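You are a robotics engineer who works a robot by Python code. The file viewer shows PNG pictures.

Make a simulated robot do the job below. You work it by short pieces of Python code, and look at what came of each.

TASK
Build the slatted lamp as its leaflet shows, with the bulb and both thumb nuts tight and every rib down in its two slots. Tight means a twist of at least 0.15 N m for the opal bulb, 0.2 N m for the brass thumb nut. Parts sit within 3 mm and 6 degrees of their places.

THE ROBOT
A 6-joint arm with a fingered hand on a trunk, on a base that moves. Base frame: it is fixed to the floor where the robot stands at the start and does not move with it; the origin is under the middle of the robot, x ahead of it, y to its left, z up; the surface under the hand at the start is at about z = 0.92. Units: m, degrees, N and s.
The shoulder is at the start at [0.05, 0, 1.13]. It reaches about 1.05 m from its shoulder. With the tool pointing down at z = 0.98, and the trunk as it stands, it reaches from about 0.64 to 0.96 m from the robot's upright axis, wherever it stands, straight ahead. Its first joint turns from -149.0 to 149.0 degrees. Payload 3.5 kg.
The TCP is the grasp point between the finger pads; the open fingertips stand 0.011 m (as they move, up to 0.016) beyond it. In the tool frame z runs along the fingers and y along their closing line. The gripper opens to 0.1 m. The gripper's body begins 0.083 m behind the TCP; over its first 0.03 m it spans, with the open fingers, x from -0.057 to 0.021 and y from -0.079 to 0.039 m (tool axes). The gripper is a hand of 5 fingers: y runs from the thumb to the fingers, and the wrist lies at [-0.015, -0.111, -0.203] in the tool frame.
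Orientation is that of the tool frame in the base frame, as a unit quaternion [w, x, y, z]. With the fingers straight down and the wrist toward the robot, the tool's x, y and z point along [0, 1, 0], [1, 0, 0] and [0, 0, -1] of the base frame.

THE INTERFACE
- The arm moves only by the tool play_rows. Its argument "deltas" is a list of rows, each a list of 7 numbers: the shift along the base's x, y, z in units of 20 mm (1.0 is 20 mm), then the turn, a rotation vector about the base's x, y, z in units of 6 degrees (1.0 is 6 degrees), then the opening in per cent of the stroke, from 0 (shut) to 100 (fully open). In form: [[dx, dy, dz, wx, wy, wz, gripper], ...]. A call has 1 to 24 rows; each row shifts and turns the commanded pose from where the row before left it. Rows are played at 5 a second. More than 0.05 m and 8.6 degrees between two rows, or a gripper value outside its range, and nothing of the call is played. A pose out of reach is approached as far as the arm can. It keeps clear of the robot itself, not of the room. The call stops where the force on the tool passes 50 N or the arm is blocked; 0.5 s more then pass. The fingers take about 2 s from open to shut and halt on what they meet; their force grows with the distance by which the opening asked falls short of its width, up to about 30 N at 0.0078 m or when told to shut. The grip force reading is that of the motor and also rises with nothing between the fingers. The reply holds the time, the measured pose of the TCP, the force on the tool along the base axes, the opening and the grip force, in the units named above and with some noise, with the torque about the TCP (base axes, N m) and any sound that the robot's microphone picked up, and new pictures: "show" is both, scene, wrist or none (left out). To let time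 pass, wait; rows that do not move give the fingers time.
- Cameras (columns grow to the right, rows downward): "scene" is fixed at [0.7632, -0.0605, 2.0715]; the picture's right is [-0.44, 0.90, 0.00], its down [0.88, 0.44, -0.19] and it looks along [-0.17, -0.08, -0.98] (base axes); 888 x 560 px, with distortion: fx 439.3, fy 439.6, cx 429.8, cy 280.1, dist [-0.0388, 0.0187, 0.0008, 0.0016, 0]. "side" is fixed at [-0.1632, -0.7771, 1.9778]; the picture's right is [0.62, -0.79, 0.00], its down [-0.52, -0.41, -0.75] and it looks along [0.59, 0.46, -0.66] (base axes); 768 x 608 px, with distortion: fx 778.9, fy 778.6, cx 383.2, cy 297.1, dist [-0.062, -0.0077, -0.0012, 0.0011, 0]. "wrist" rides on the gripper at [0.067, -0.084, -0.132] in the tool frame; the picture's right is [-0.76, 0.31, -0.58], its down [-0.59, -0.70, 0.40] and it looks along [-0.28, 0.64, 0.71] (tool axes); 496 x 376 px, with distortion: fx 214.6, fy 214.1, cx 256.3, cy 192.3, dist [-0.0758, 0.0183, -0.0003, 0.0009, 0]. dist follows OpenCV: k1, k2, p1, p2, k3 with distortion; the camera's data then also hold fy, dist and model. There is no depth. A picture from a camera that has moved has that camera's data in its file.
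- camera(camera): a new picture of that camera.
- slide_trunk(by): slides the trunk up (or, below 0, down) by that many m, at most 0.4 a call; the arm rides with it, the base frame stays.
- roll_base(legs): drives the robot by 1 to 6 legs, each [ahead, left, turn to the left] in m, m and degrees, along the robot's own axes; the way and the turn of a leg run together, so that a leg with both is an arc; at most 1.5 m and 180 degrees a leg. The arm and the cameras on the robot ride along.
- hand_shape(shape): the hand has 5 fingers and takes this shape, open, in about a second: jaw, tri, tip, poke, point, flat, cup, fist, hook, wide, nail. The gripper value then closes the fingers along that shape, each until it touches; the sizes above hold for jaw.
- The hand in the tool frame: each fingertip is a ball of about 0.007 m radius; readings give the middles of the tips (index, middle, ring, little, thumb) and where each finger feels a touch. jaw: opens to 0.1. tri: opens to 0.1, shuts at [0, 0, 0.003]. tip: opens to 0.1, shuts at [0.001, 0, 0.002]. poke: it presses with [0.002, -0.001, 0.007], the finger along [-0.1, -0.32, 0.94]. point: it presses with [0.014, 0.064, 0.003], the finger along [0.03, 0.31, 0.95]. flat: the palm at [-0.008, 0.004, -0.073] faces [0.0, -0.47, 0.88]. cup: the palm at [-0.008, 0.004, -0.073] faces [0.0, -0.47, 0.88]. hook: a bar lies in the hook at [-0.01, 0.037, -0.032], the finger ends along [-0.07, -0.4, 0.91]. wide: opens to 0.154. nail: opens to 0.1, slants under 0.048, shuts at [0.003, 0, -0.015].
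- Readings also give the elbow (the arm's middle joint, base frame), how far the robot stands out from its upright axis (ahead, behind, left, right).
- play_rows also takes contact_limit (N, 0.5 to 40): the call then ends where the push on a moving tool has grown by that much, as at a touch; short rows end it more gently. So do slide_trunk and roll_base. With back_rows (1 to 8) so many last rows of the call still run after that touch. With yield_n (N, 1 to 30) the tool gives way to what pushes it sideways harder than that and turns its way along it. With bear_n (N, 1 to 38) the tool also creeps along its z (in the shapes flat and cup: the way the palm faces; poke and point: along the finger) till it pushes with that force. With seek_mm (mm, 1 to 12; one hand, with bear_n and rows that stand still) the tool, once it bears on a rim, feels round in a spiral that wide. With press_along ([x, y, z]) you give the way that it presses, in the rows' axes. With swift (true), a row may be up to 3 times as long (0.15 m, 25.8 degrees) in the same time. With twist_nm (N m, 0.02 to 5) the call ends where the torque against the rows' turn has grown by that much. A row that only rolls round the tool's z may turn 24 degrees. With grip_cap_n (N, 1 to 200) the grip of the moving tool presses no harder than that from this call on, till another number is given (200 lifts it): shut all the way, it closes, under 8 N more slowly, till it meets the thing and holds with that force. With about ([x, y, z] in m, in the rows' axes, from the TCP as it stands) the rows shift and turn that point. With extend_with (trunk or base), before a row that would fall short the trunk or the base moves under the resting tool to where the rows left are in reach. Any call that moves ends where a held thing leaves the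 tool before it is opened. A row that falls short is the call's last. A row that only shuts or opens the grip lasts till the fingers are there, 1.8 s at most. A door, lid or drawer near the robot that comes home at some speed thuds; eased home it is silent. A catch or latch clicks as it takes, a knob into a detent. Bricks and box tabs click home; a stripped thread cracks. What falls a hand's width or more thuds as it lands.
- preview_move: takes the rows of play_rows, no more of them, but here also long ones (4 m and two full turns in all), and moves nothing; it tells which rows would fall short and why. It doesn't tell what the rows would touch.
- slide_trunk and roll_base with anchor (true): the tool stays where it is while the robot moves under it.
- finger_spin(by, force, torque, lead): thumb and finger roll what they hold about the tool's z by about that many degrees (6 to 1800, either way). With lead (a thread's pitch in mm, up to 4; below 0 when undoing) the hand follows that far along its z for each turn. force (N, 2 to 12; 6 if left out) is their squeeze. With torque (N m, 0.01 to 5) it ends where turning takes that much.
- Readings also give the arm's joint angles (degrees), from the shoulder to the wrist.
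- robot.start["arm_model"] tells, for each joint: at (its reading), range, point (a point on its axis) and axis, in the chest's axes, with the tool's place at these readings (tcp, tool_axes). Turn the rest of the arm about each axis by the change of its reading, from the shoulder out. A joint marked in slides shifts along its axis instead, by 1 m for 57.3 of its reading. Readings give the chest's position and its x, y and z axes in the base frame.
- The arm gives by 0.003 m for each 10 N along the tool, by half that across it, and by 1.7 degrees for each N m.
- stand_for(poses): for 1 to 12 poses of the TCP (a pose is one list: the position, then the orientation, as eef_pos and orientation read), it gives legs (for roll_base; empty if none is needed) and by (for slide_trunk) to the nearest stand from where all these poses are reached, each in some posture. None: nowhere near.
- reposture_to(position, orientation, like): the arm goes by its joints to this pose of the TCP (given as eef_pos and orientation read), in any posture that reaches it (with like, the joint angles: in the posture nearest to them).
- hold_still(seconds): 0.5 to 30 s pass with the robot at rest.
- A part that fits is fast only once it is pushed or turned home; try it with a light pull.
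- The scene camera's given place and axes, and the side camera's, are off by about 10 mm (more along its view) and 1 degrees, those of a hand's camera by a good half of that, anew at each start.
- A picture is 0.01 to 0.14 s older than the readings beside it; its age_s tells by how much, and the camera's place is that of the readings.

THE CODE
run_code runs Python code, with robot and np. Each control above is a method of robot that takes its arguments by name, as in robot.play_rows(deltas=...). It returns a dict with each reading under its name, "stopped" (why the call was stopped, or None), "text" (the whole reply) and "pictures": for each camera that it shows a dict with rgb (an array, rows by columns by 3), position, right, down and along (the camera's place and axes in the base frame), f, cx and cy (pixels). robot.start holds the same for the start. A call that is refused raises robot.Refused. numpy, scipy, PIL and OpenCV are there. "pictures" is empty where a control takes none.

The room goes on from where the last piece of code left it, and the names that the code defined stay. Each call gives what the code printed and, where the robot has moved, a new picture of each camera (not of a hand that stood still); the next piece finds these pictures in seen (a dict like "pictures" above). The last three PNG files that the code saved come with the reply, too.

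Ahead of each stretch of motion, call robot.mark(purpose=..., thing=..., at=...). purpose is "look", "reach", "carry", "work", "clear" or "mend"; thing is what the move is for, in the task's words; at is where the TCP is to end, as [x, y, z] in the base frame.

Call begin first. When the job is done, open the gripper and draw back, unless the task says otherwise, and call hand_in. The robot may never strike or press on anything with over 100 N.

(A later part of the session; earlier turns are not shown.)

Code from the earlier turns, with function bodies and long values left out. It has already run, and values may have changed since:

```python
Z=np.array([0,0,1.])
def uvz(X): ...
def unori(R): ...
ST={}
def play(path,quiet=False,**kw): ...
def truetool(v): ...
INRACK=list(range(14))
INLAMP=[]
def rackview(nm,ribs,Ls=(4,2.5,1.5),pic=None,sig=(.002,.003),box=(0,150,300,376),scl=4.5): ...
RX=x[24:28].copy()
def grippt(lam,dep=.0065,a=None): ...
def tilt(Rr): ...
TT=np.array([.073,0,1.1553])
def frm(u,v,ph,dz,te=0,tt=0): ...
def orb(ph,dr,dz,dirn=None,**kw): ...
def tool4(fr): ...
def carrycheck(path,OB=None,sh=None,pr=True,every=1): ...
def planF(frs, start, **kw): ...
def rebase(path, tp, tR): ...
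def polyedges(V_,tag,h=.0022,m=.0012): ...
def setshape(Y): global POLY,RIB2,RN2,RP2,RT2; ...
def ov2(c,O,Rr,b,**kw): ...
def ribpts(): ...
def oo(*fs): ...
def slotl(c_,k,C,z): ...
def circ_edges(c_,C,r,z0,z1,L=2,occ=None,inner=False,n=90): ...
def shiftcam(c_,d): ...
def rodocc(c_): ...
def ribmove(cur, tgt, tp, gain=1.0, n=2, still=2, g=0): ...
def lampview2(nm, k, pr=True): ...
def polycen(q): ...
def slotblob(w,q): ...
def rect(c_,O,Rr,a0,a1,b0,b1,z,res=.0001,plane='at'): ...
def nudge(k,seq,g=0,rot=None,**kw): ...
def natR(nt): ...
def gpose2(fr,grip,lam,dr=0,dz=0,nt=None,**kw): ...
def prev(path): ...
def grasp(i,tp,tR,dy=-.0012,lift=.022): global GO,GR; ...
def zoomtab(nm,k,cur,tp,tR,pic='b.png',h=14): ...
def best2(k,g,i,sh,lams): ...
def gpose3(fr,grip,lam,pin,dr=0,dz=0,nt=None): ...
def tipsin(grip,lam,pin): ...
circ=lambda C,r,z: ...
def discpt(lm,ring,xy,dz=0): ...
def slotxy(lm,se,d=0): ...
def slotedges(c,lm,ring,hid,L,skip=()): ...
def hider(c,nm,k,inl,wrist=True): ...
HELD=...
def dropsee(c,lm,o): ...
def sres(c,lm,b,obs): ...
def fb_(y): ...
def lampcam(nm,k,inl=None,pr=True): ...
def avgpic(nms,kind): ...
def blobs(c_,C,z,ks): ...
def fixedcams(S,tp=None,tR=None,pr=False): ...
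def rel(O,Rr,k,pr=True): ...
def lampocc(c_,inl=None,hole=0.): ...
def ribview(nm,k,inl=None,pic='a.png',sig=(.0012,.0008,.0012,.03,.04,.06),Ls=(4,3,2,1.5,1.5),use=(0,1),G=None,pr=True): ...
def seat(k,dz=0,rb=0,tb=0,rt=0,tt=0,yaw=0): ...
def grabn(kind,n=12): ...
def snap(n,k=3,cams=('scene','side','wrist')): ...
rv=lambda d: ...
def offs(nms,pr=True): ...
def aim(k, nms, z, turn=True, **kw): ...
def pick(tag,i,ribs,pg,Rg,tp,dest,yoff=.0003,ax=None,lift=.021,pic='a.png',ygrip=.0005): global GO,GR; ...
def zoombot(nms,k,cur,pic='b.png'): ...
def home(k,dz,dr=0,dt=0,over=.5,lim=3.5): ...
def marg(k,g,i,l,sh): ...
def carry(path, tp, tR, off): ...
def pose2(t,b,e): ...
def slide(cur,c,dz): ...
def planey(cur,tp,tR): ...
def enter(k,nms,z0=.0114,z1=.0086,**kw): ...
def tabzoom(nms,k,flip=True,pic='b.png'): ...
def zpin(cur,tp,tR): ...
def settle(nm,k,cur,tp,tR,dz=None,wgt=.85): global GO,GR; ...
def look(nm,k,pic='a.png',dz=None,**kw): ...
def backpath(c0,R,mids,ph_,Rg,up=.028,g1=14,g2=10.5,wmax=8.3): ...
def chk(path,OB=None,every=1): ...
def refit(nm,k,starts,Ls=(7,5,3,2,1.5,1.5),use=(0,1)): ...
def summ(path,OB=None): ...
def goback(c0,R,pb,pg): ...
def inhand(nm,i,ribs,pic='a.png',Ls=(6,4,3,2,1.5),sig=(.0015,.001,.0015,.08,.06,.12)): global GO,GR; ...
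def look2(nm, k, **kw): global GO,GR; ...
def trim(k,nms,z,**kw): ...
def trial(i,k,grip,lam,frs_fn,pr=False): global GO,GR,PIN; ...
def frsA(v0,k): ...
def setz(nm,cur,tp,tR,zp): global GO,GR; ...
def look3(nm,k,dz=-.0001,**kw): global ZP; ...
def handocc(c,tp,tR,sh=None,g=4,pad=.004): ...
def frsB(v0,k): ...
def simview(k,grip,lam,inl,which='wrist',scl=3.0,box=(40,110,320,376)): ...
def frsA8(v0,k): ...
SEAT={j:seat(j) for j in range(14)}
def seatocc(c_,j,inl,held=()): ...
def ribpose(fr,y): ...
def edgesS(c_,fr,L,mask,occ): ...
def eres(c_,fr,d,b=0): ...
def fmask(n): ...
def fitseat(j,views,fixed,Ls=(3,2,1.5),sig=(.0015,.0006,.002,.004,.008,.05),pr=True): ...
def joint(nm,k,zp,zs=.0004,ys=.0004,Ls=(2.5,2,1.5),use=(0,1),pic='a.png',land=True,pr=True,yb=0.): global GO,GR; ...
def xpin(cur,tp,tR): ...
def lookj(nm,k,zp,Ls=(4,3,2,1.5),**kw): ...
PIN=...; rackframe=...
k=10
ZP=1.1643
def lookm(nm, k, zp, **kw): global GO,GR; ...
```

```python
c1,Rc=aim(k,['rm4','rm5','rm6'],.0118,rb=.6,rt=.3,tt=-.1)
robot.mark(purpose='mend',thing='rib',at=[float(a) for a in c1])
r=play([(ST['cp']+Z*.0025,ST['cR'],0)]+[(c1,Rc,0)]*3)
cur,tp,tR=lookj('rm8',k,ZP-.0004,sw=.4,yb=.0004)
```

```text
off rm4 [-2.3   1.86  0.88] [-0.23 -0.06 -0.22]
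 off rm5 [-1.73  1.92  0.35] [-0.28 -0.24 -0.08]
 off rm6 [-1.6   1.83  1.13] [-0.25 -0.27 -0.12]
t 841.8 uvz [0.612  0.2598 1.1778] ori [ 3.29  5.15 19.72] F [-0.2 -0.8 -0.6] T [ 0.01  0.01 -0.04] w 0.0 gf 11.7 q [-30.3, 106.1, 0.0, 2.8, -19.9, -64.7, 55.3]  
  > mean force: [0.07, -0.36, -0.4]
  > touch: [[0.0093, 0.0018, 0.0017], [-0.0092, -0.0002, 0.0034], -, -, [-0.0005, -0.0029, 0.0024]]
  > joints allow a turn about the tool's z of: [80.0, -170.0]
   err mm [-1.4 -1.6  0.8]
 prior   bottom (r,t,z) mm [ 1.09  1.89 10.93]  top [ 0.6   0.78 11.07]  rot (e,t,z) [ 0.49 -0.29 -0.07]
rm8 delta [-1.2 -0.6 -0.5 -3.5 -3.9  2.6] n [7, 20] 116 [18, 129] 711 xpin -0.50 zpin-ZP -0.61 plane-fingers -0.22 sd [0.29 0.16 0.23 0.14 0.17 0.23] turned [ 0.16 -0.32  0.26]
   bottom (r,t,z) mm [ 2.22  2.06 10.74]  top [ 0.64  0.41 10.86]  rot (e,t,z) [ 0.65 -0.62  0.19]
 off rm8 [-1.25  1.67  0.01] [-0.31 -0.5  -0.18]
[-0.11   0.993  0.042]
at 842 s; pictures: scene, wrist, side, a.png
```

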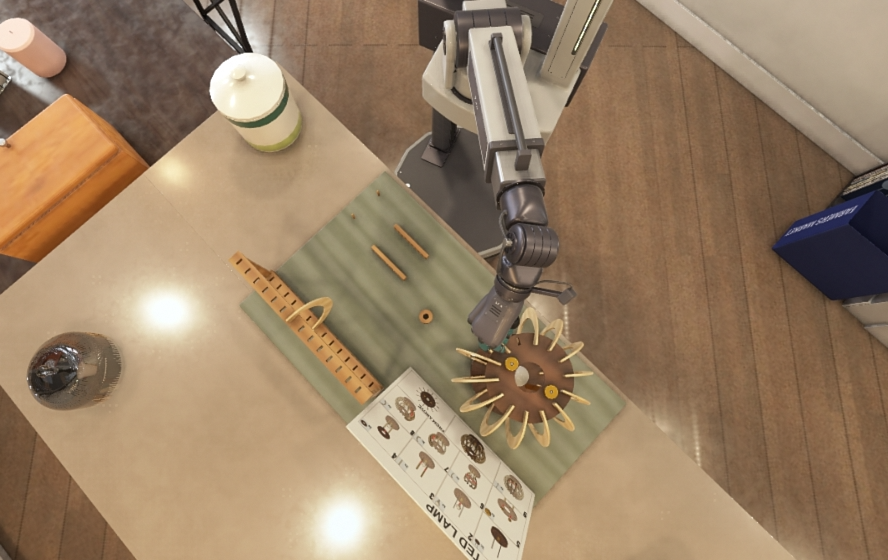

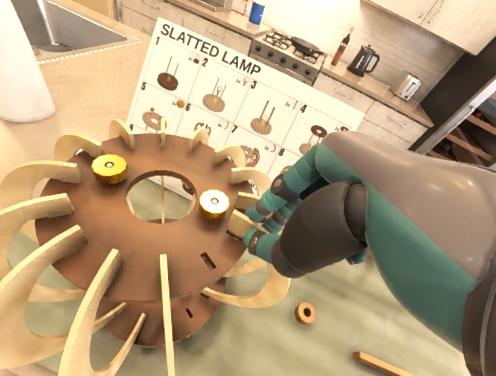

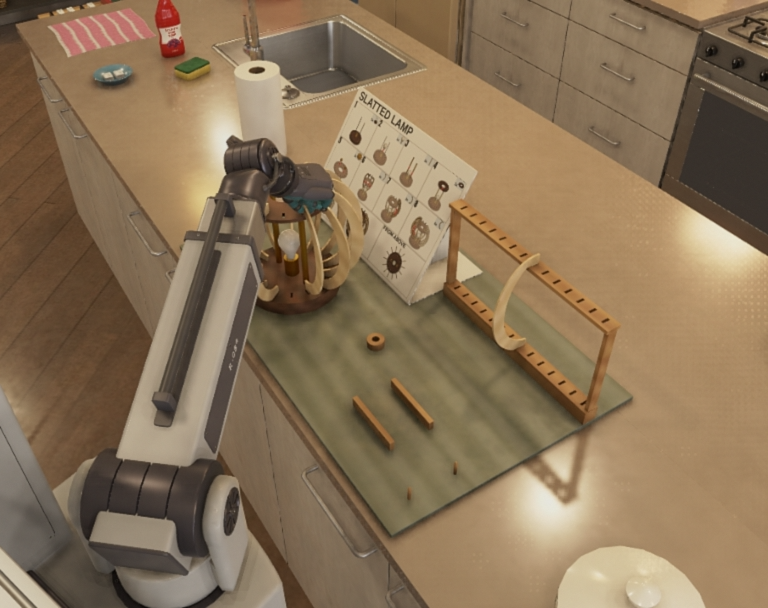

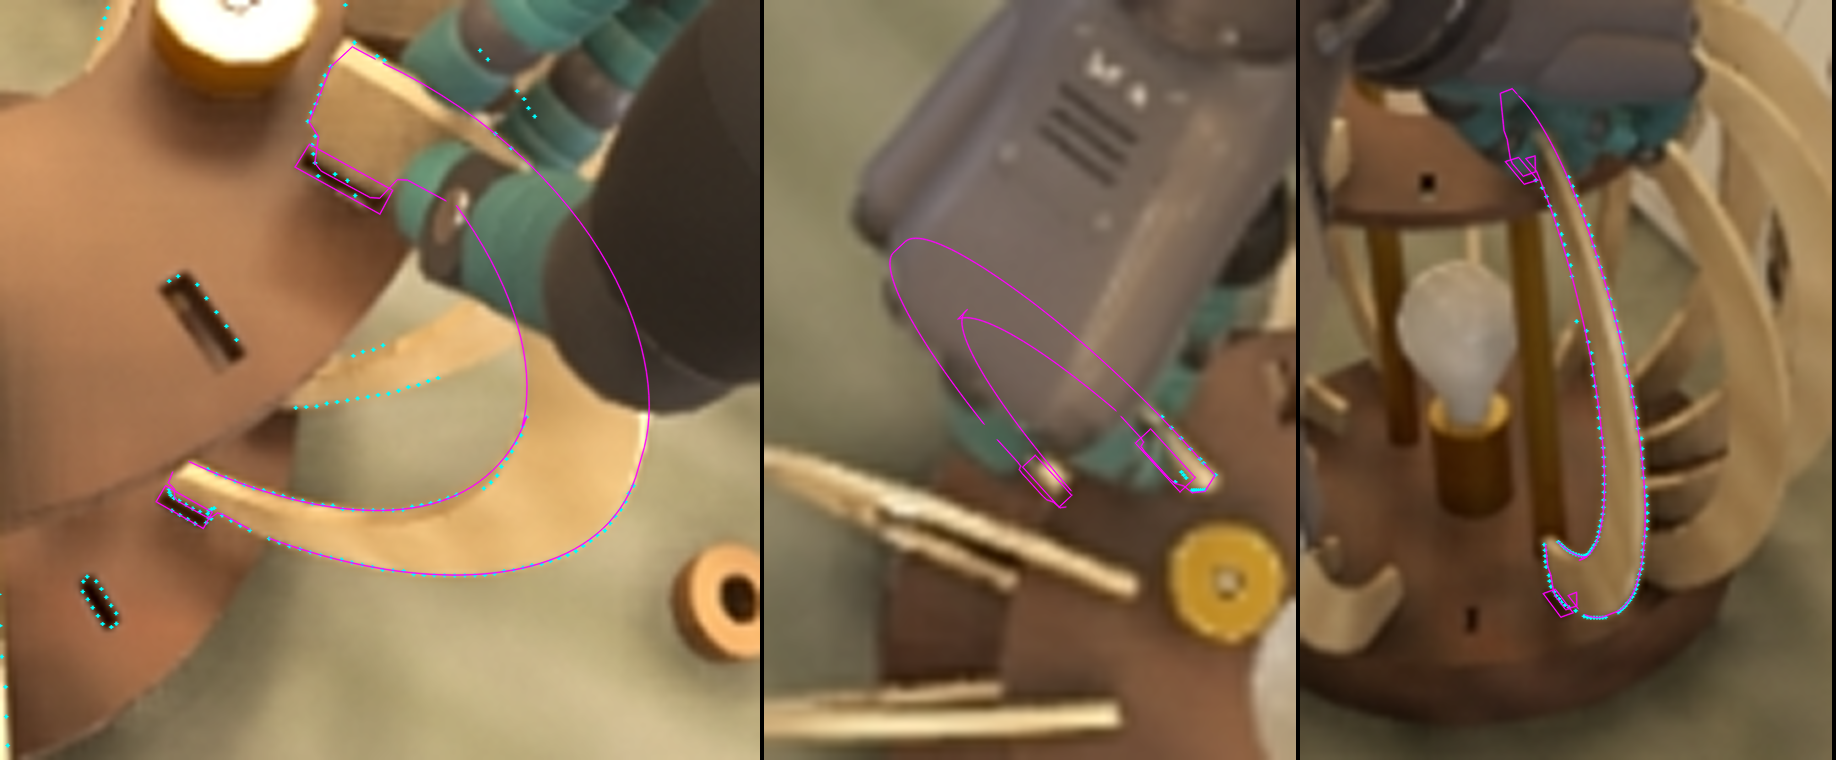

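```python
O_,R_=seat(k); robot.mark(purpose='carry',thing='rib',at=[float(a) for a in O_+R_@[PIN[0],0,PIN[1]]])
r=trim(k,['rm5','rm6','rm8'],.0117,rb=.5,rt=.2,tt=0)
cur,tp,tR=lookj('rm9',k,ZP-.0004,sw=.4,yb=.0002)
```

```text
off rm5 [-1.73  1.92  0.35] [-0.28 -0.24 -0.08]
 off rm6 [-1.6   1.83  1.13] [-0.25 -0.27 -0.12]
 off rm8 [-1.25  1.67  0.01] [-0.31 -0.5  -0.18]
move [-0.15  0.03  0.4 ] [-0.37  0.36 -0.23]
t 842.5 uvz [0.6131 0.2621 1.1783] ori [ 3.23  4.77 19.99] F [-0.3 -0.2  0.1] T [ 0.01 -0.01 -0.02] w 0.0 gf 12.0 q [-30.1, 106.2, 0.0, 2.9, -19.4, -64.8, 55.3]  
  > mean force: [-0.27, 0.07, -0.35]
  > touch: [[0.0089, 0.0025, 0.0022], [-0.0088, -0.0003, 0.0026], -, -, [0.0006, -0.003, 0.0025]]
  > joints allow a turn about the tool's z of: [80.0, -170.0]
   err mm [-0.3  0.6  0.9]
 prior   bottom (r,t,z) mm [ 1.18  0.81 11.25]  top [ 0.69  0.31 11.39]  rot (e,t,z) [ 0.3  -0.3   0.19]
rm9 delta [-0.6 -0.2 -0.  -3.4 -3.8  4.3] n [7, 20] 113 [19, 128] 733 xpin -0.36 zpin-ZP -0.88 plane-fingers 0.05 sd [0.28 0.17 0.23 0.14 0.16 0.23] turned [ 0.05 -0.1  -0.11]
   bottom (r,t,z) mm [ 1.34  0.93 11.75]  top [ 0.51  0.26 11.88]  rot (e,t,z) [ 0.36 -0.4   0.08]
 off rm9 [-1.43  1.45  0.31] [-0.38 -0.6   0.05]
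[-0.112  0.993  0.042]
at 843 s; pictures: scene, wrist, side, a.png
```

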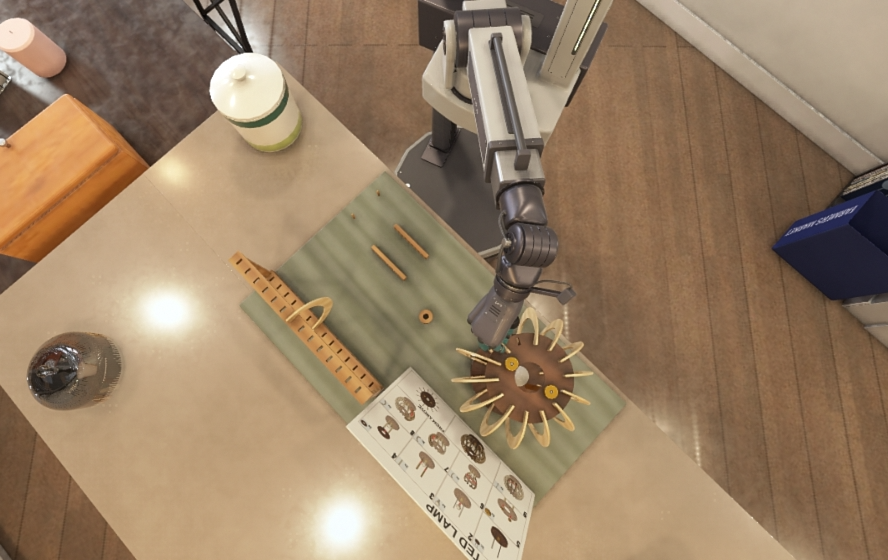

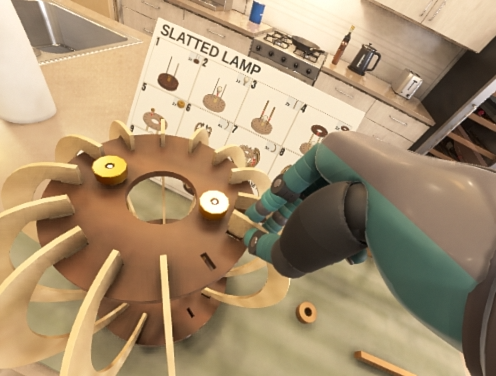

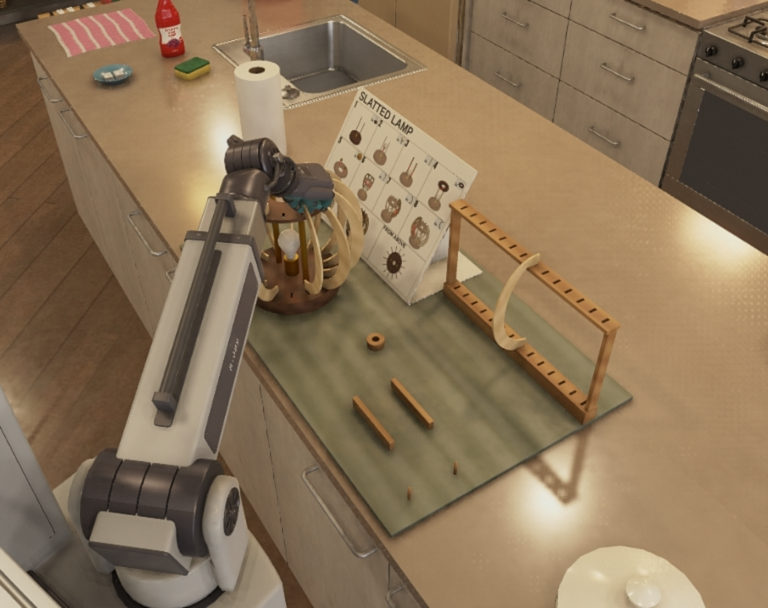

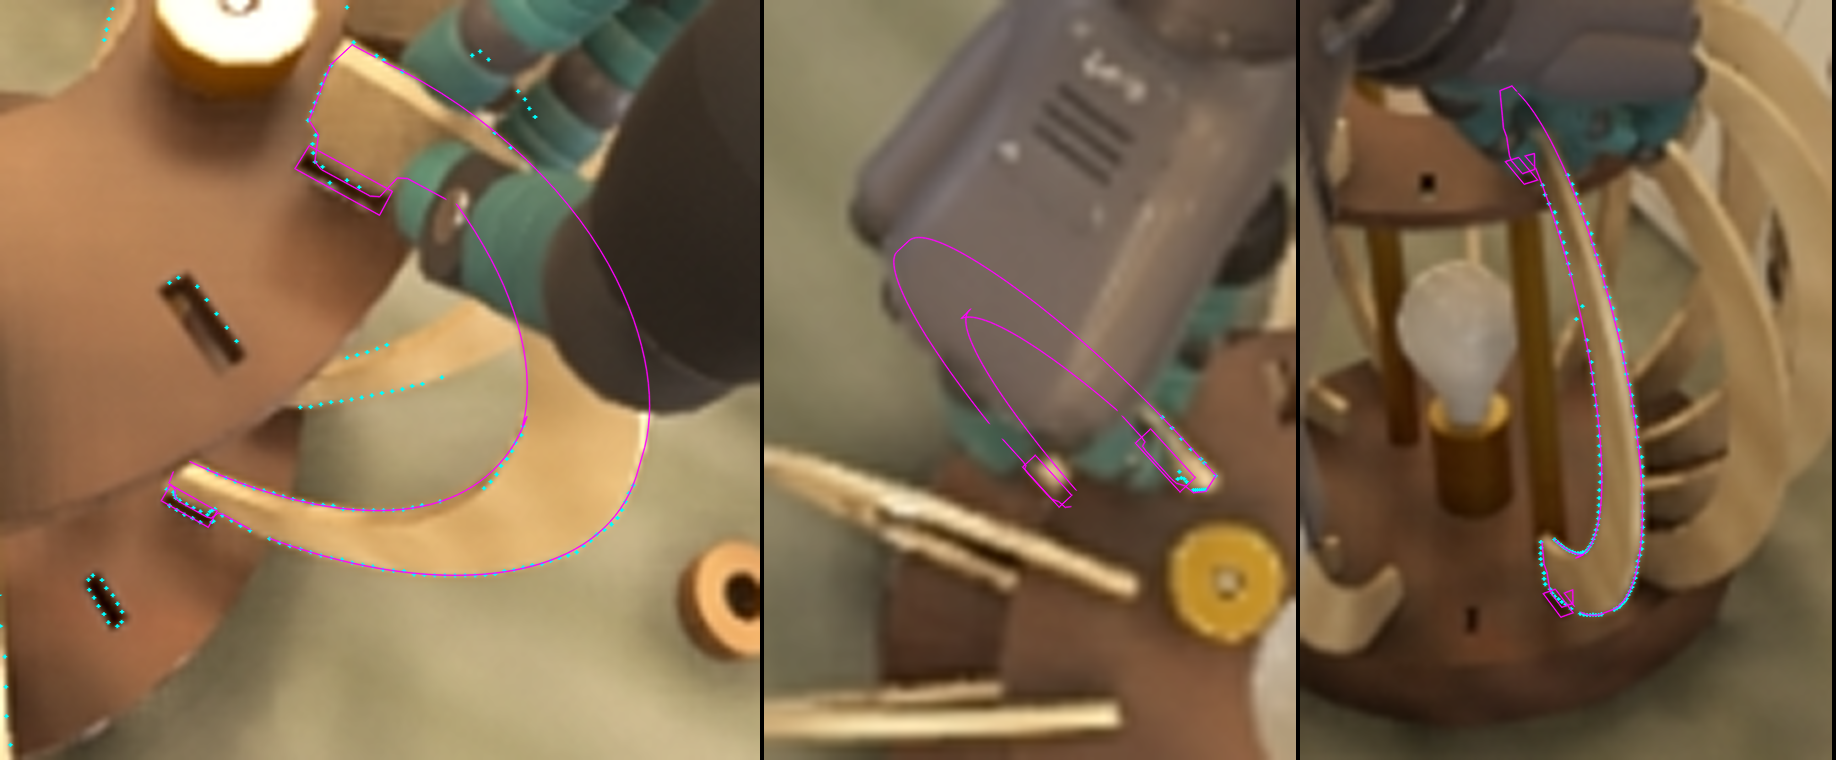

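```python
r=nudge(k,[(-.4,-.55,-.2),(-.4,-.55,-.6),(-.4,-.55,-1.5),(-.4,-.55,-2.4),(-.4,-.55,-2.4),(-.4,-.55,-2.4)])
cur,tp,tR=lookj('rma',k,ZP-.0004,sw=.4,yb=.0002)
```

```text
t 843.8 uvz [0.611  0.262  1.1753] ori [ 3.23  4.77 19.99] F [-0.3  0.2 -0.1] T [ 0.01  0.   -0.02] w 0.0 gf 11.8 q [-30.2, 105.9, 0.0, 2.8, -19.5, -64.5, 55.5]  
  > mean force: [0.41, -0.28, 0.15]
  > touch: [[0.0091, 0.0025, 0.002], [-0.009, -0.0003, 0.0026], -, -, [-0.0003, -0.0036, 0.0023]]
  > joints allow a turn about the tool's z of: [80.0, -170.0]
   err mm [-1.8  0.1  0.3]
 prior   bottom (r,t,z) mm [0.61 0.36 8.9 ]  top [-0.33  0.12  9.03]  rot (e,t,z) [ 0.23 -0.43  0.1 ]
rma delta [-0.9 -1.5 -1.6 -0.7 -4.4  4.7] n [7, 17] 105 [19, 124] 717 xpin -0.56 zpin-ZP -0.53 plane-fingers -0.15 sd [0.3  0.18 0.23 0.14 0.16 0.23] turned [ 0.08 -0.02  0.32]
   bottom (r,t,z) mm [0.86 0.22 8.6 ]  top [-0.15 -0.3   8.73]  rot (e,t,z) [ 0.31 -0.45  0.42]
 off rma [-1.12  1.9  -0.08] [-0.4  -0.53  0.05]
[-0.106  0.993  0.043]
at 844 s; pictures: scene, wrist, side, a.png
```

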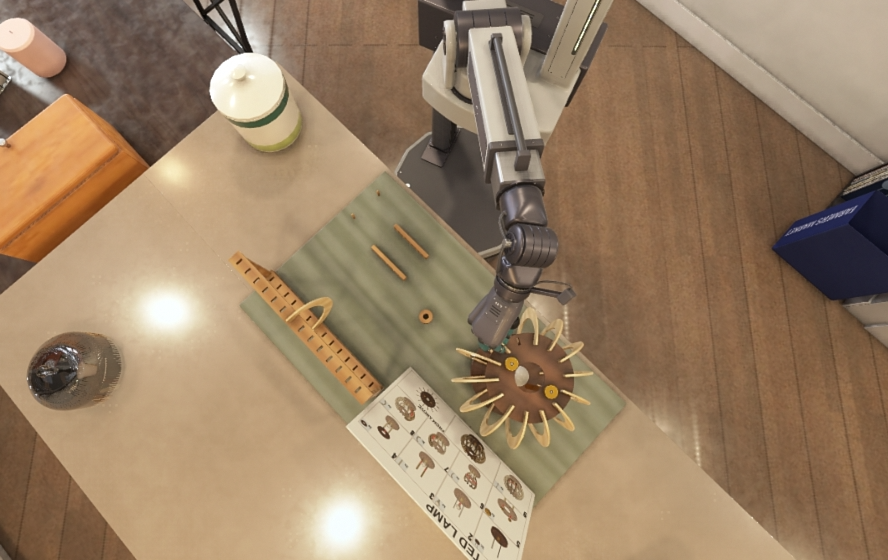

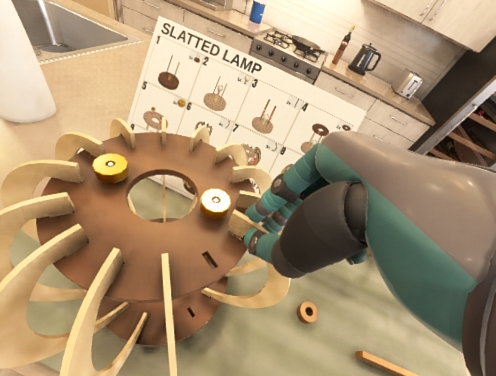

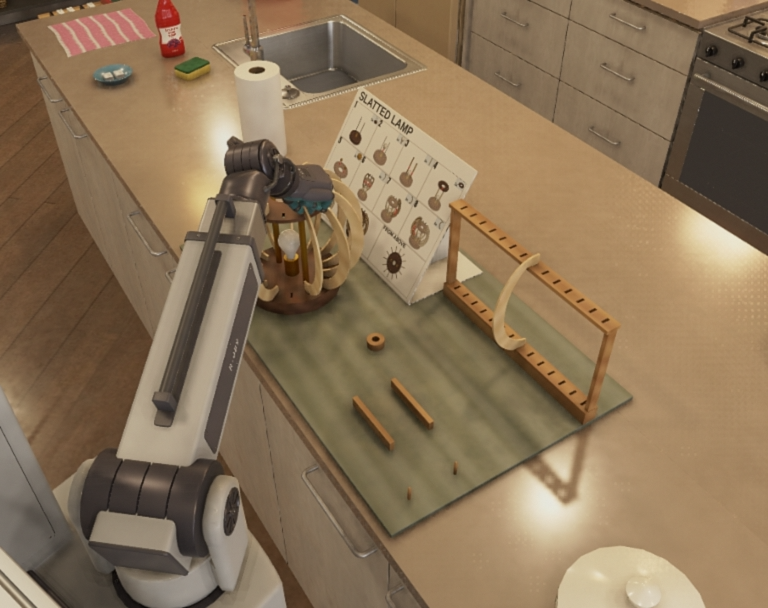

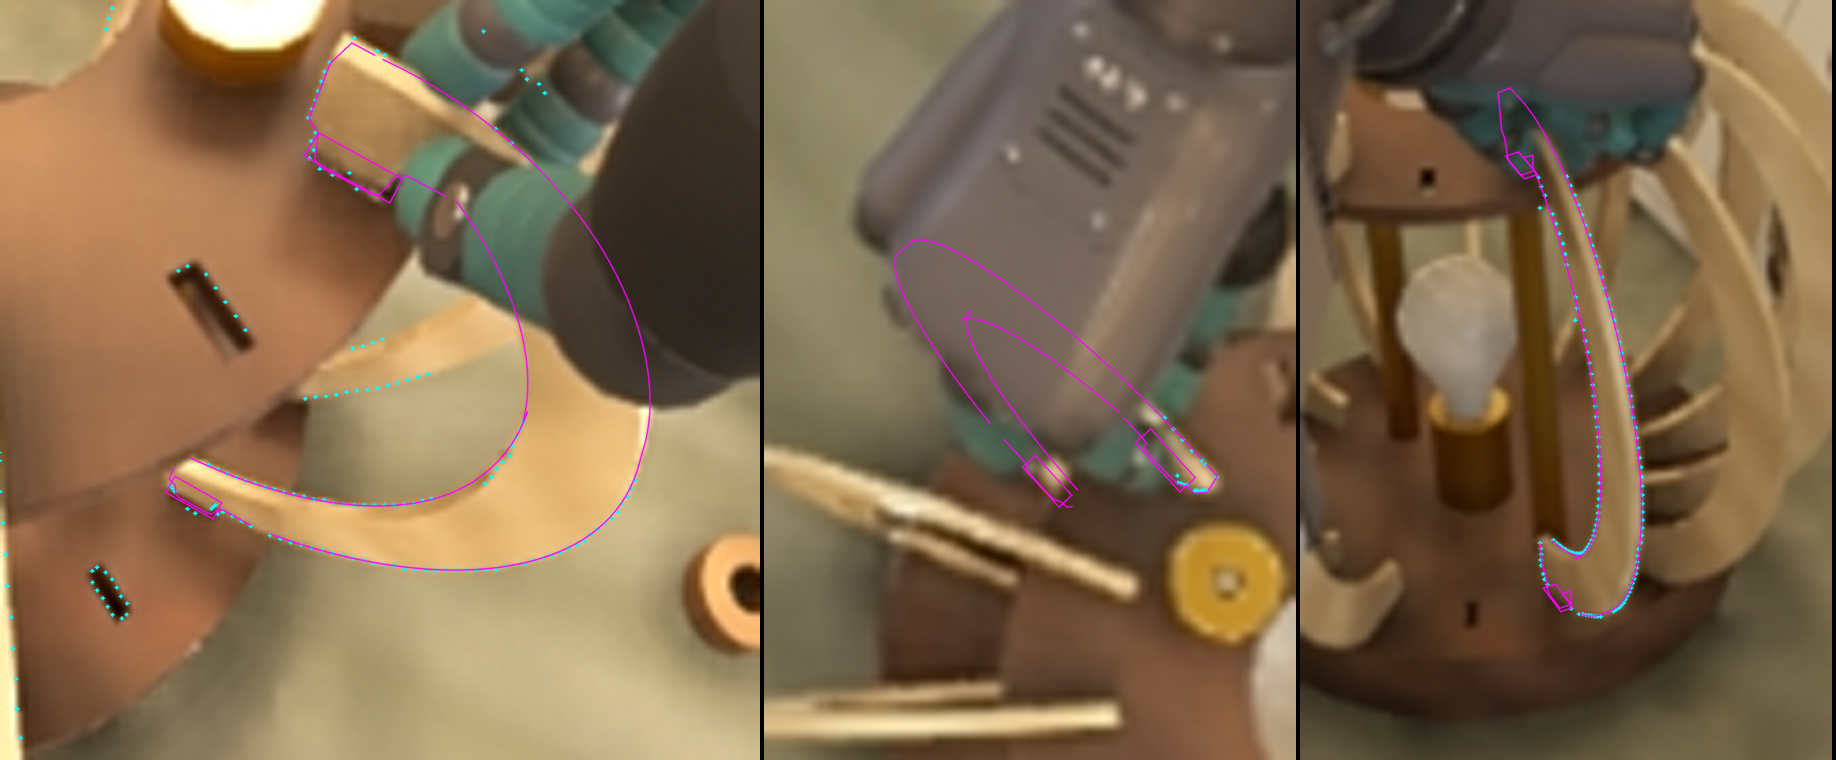

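```python
r=home(k,8.6,.2,0.1,over=.1)
cur,tp,tR=lookj('rmb',k,ZP-.0004,sw=.4,yb=.0002)
```

```text
t 845.2 uvz [0.6111 0.2614 1.1653] ori [ 3.23  4.77 19.99] F [-0.5  0.2 -0.8] T [ 0.01 -0.01  0.03] w 0.0051 gf 12.2 q [-30.2, 105.0, 0.0, 2.6, -19.6, -63.7, 55.8]  
  > mean force: [-0.22, -0.12, -0.07]
  > touch: [[0.0093, 0.0018, 0.0023], [-0.0073, 0.0003, 0.0033], -, -, [-0.0015, -0.0029, 0.0023]]
  > joints allow a turn about the tool's z of: [90.0, -170.0]
   err mm [-1.8 -0.3 -1. ]
 prior   bottom (r,t,z) mm [1.65 0.14 0.14]  top [ 0.63 -0.14  0.27]  rot (e,t,z) [ 0.24 -0.45  0.42]
rmb delta [-2.1 -1.6 -1.5 -2.8 -2.2  2.5] n [7, 14] 99 [19, 119] 687 xpin -0.55 zpin-ZP -0.87 plane-fingers 0.22 sd [0.39 0.19 0.24 0.21 0.17 0.24] turned [-0.04 -0.21 -0.36]
   bottom (r,t,z) mm [2.36 0.17 0.66]  top [0.63 0.02 0.79]  rot (e,t,z) [ 0.2  -0.66  0.06]
 off rmb [-1.38  1.38  0.39] [-0.41 -0.54  0.  ]
[-0.112  0.993  0.043]
at 845 s; pictures: scene, wrist, side, a.png
```

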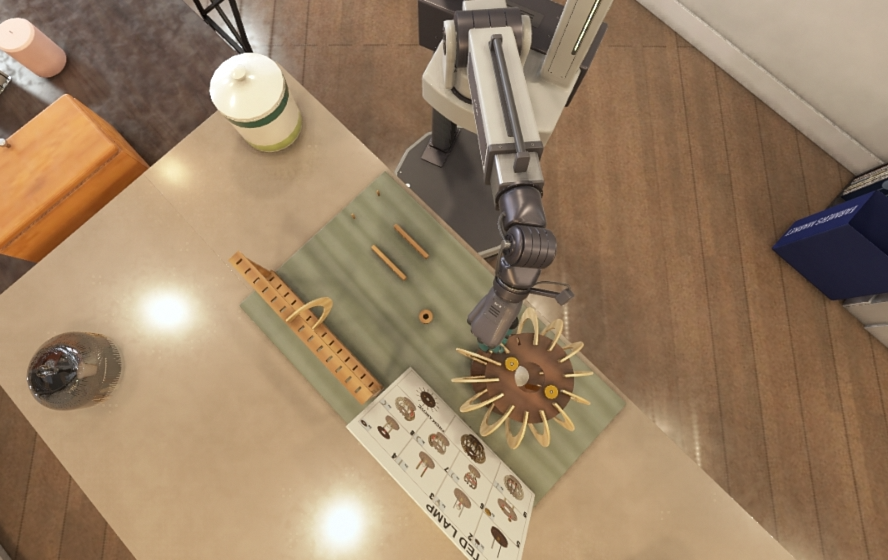

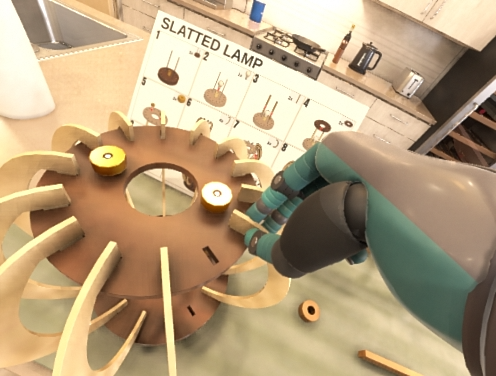

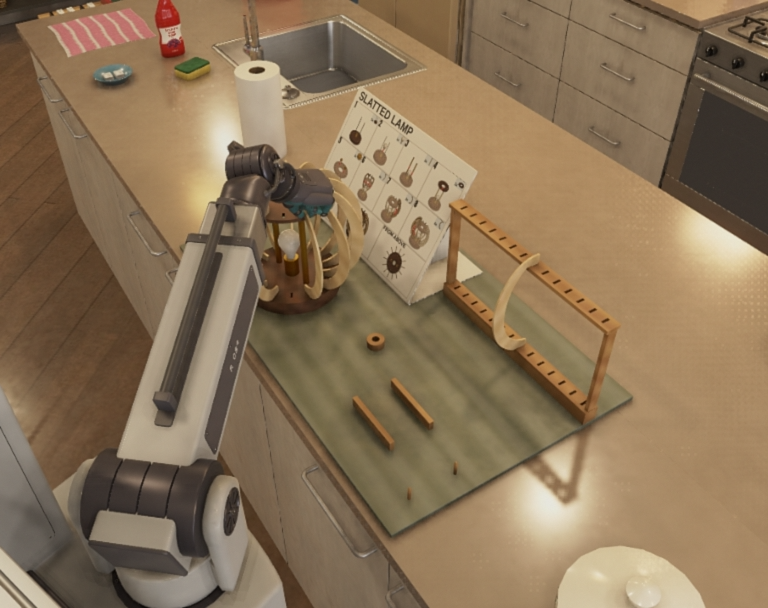

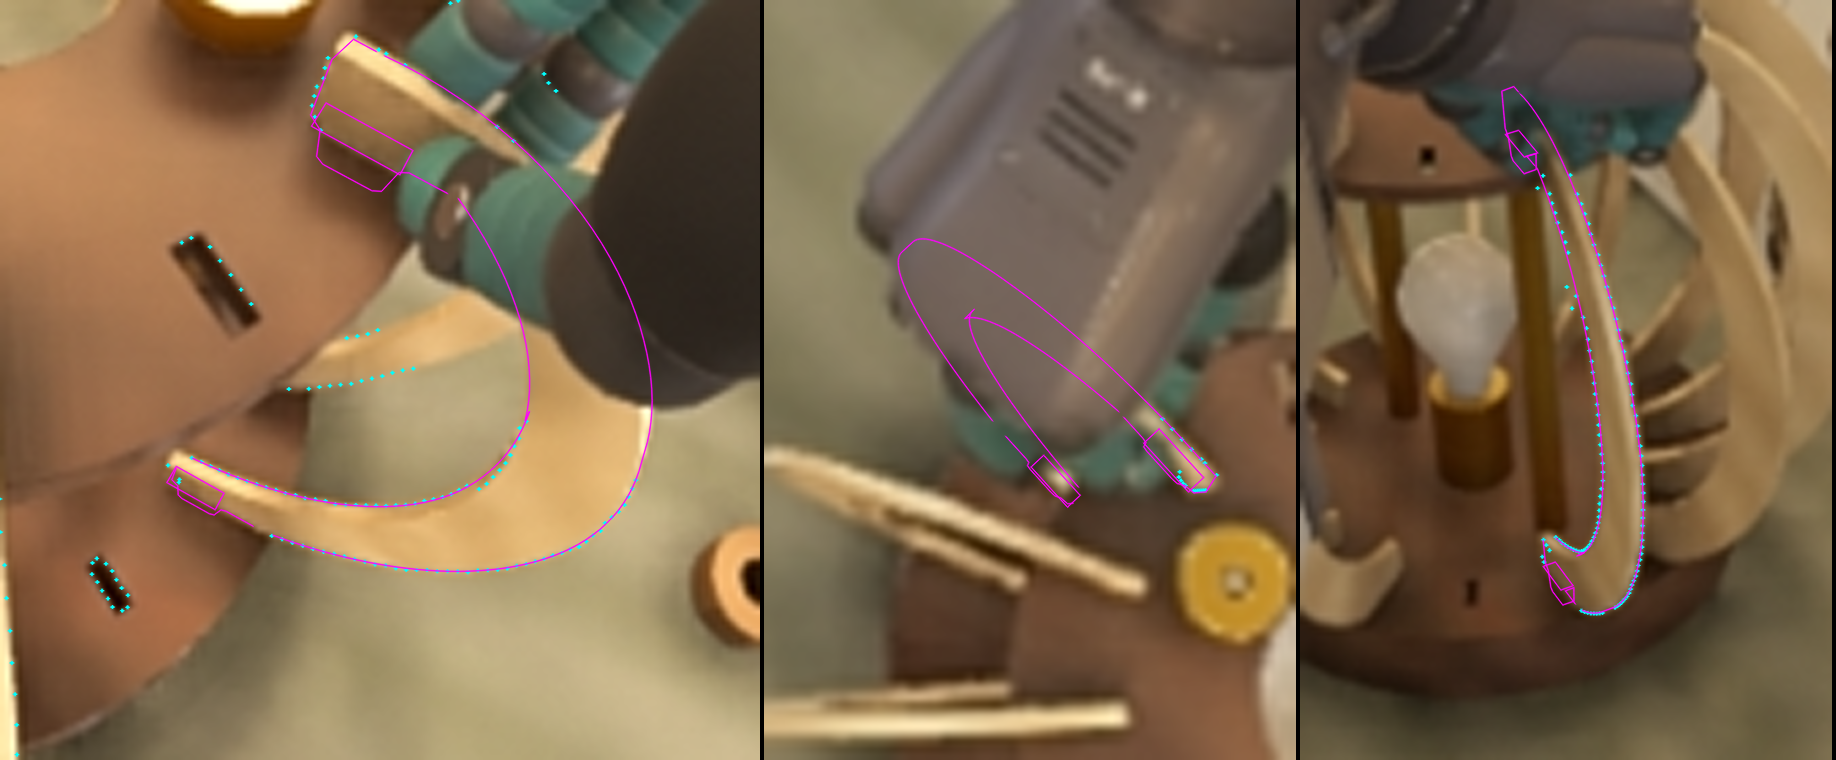

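```python
import inspect
print(INLAMP,INRACK, ST['cp'], uvz(ST['cp']), unori(ST['cR']))
print(HELD['rmb'])
lam=22
PIN_next=grippt(lam); pg,Rg=gpose2(rackframe(6,RX),'B',lam); ph_=pg-Rg[:,2]*.028
print(PIN_next,uvz(pg),unori(Rg),uvz(ph_))
c0,R=ST['cp'].copy(),ST['cR'].copy()
pb=backpath(c0,R,[((.70,.15,1.21),(-22,5,20),13),((.79,.0,1.205),(-62,5,21),11)],ph_,Rg)
summ(pb)
```

```text
[3, 2, 1, 0, 13, 12, 11, 4, 5, 6, 7, 8] [6] [0.6647 0.0479 1.1663] [0.6129 0.2617 1.1663] [ 3.1831  4.4896 20.198 ]
[(array([ 0.6964,  0.1172, -0.0001]), array([[-0.3831,  0.9237,  0.0012],
       [-0.9236, -0.3831,  0.012 ],
       [ 0.0115,  0.0035,  0.9999]]))]
[0.0898 1.1635] [ 0.8513 -0.0693  1.1663] [-83.1213   4.7631  21.5922] [ 0.8409 -0.0682  1.1922]
13 [19.  48.5] (0.016567124133332885, 'index', 'ribs')
at 845 s; pictures: none, as the robot has not moved
```

```python
INLAMP.append(10); SEAT[10]=HELD['rmb'][0]
robot.mark(purpose='clear',thing='rib',at=[float(x) for x in pb[0][0]])
r=play([(c0,R,14),(c0+(pb[0][0]-c0)*.4,R,14),pb[0]])
robot.mark(purpose='reach',thing='rib',at=[float(x) for x in pg])
r=play(pb[1:]+[pb[-1]]*2)
PIN=PIN_next; snap('rn1'); rackview('rn1',[6],Ls=(6,4,2.5,1.5),pic='a.png'); tp,tR=truetool('rn1')
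print(uvz(tp),unori(tR))
```

```text
t 847.7 uvz [0.6106 0.2567 1.1922] ori [ 3.23  4.77 19.99] F [-0.4 -1.  -0.4] T [-0.03 -0.02  0.  ] w 0.0151 gf 0.1 q [-29.9, 107.8, 0.0, 2.8, -19.0, -66.2, 54.5]  
  > joints allow a turn about the tool's z of: [80.0, -170.0]
   err mm [-1.3 -0.8  0.6]
t 851.2 uvz [ 0.8391 -0.0698  1.1922] ori [-83.11   4.6   21.71] F [-0.1 -0.4  0.4] T [ 0.03  0.01 -0.03] w 0.0114 gf 0.0 q [-4.8, 104.2, 0.0, 10.1, -46.0, -95.9, 106.8]  
  > mean force: [-0.26, -0.25, 0.04]
  > joints allow a turn about the tool's z of: [40.0, -230.0]
   err mm [-1.7 -1.6 -0. ]
rn1 delta [-0.1  1.3  1.2 -0.5 -0.3  0.1] n 110 med |res| 0.14
[ 0.8395 -0.069   1.191 ] [-83.0881   4.6246  21.5841]
at 851 s; pictures: scene, wrist, side, a.png
```

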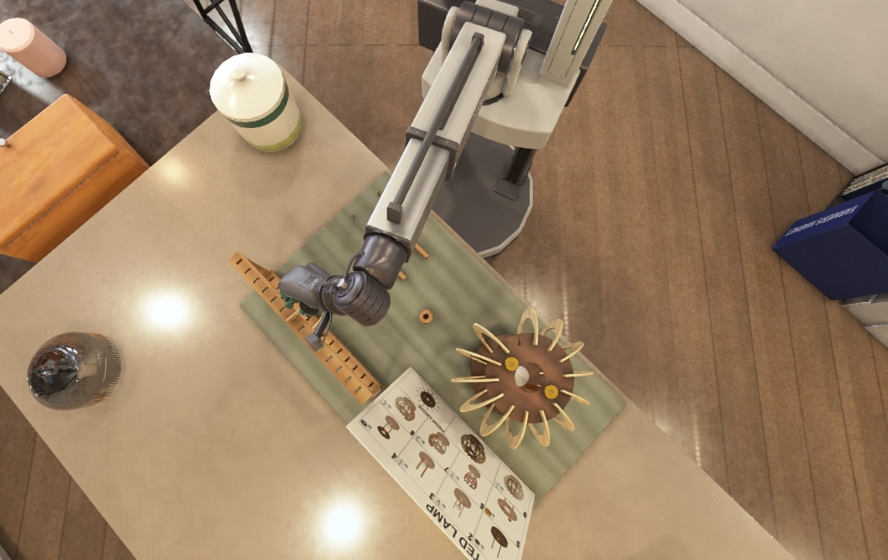

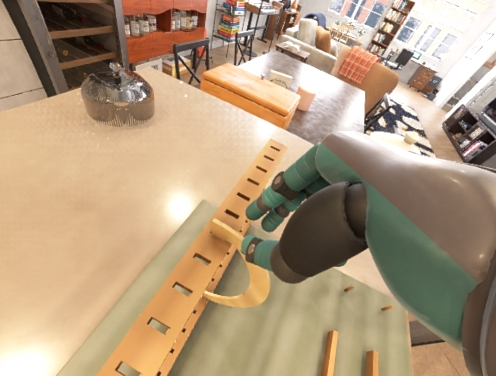

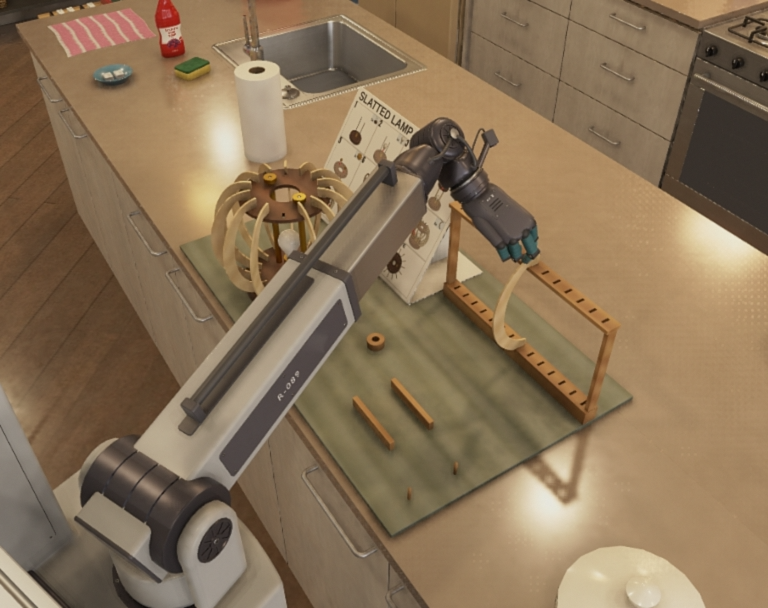

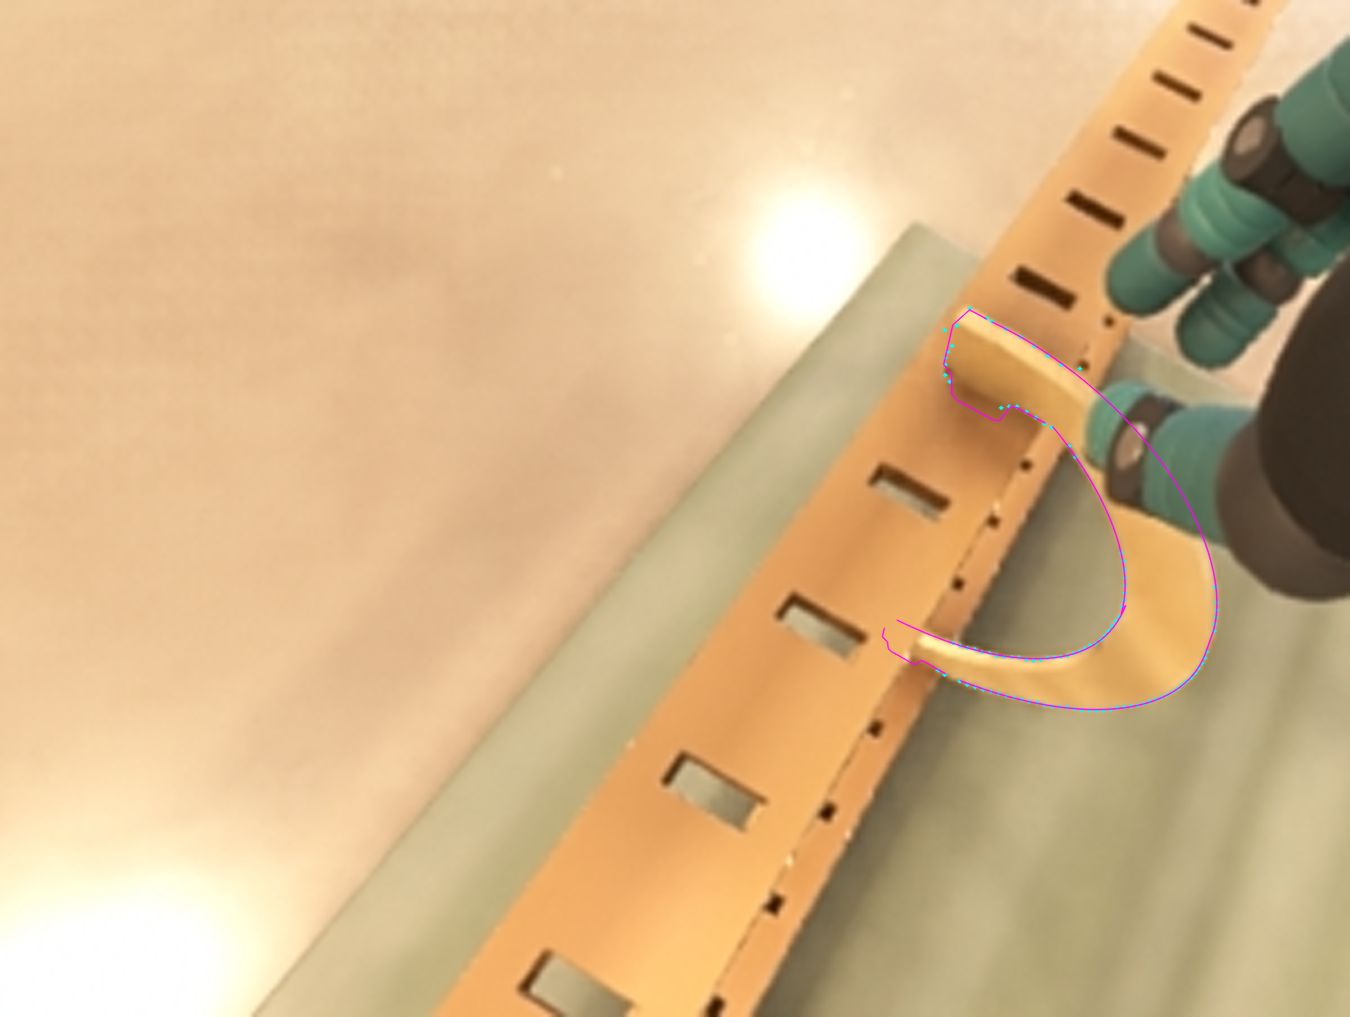

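```python
k=9; O_,R_=seat(k); dest=O_+R_@np.array([PIN[0],0,PIN[1]])
cur,tp,tR=pick('rn',6,[6],pg,Rg,tp,dest); ZP=PIN[1]
print(uvz(tp),unori(tR)); print(cur, uvz(cur[0]+cur[1]@TT) if len(TT)==3 else TT)
print(INRACK)
```

```text
t 852.3 uvz [ 0.8519 -0.0696  1.1685] ori [-83.54   4.75  21.63] F [0.7 0.2 0.6] T [ 0.04 -0.01  0.01] w 0.0114 gf 0.0 q [-4.4, 101.8, 0.0, 10.6, -45.9, -94.3, 108.5]  
  > mean force: [0.3, -0.39, 0.09]
  > joints allow a turn about the tool's z of: [40.0, -240.0]
   err mm [-0.9 -0.7  1. ]
rn2 delta [-0.5  2.   0.1 -3.2 -0.   0.1] n 85 med |res| 0.15
left to go (tool xyz) mm [-1.9  1.4  1. ]
t 854.0 uvz [ 0.8501 -0.0694  1.1658] ori [-83.57   4.63  21.62] F [ 0.2 -0.7  0.5] T [ 0.   -0.01 -0.01] w 0.0002 gf 12.7 q [-4.4, 101.7, 0.0, 10.4, -45.9, -94.2, 108.7]  
  > mean force: [0.29, -0.22, -0.42]
  > touch: [[0.0082, 0.0037, 0.0031], [-0.0087, 0.0008, 0.0035], -, -, [-0.0003, -0.0015, 0.0024]]
  > joints allow a turn about the tool's z of: [40.0, -240.0]
   err mm [-1.3  0.6 -0.2]
t 855.1 uvz [ 0.8508 -0.0703  1.1877] ori [-83.57   4.63  21.62] F [-0.1 -0.7 -0.5] T [ 0.02 -0.   -0.01] w 0.0002 gf 11.9 q [-4.4, 103.5, 0.0, 10.7, -46.0, -95.5, 107.2]  
  > mean force: [-0.15, -0.01, 0.0]
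  > touch: [[0.0083, 0.0014, 0.0021], [-0.0089, 0.0017, 0.0028], -, -, [-0.0004, -0.002, 0.0034]]
  > joints allow a turn about the tool's z of: [40.0, -240.0]
   err mm [-0.6 -0.3  0.7]
[[0.009, 0.0059, 0.0018], [-0.0099, 0.0056, 0.0036], [-0.0232, -0.0203, -0.0554], [-0.0323, -0.0167, -0.0633], [-0.0006, -0.0081, 0.0029]]
  45.7 (4, 0, 0) [ 3.7 -1.9 10.4] [-0.2  0.1 -1.9]
  45.7 (4, 0, 7) [ 3.7 -1.9 10.4] [-0.1  0.1 -1.9]
  45.4 (4, 0, -7) [ 3.7 -1.9 10.4] [-0.1  0.2 -2. ]
  26.4 (0, 0, 0) [ 0.9 -1.4 -1.2] [-0.2 -3.   0.1]
  26.0 (0, 0, -7) [ 0.9 -1.4 -1.3] [-0.3 -3.   0.1]
normal [0.077 0.996 0.05 ] pin in tool [-0.5  0.5  4.8] top tab [ 0.8689 -0.0691  1.1745] bottom [ 0.8636 -0.0815  0.9812]
[ 0.8513 -0.0707  1.188 ] [-83.483    4.7433  21.7137]
(array([ 0.8172, -0.4196,  0.0193]), array([[-0.9865, -0.1567,  0.0466],
       [ 0.159 , -0.9859,  0.0518],
       [ 0.0379,  0.0585,  0.9976]])) [ 0.8689 -0.0691  1.1745]
[]
at 855 s; pictures: scene, wrist, side, a.png
```

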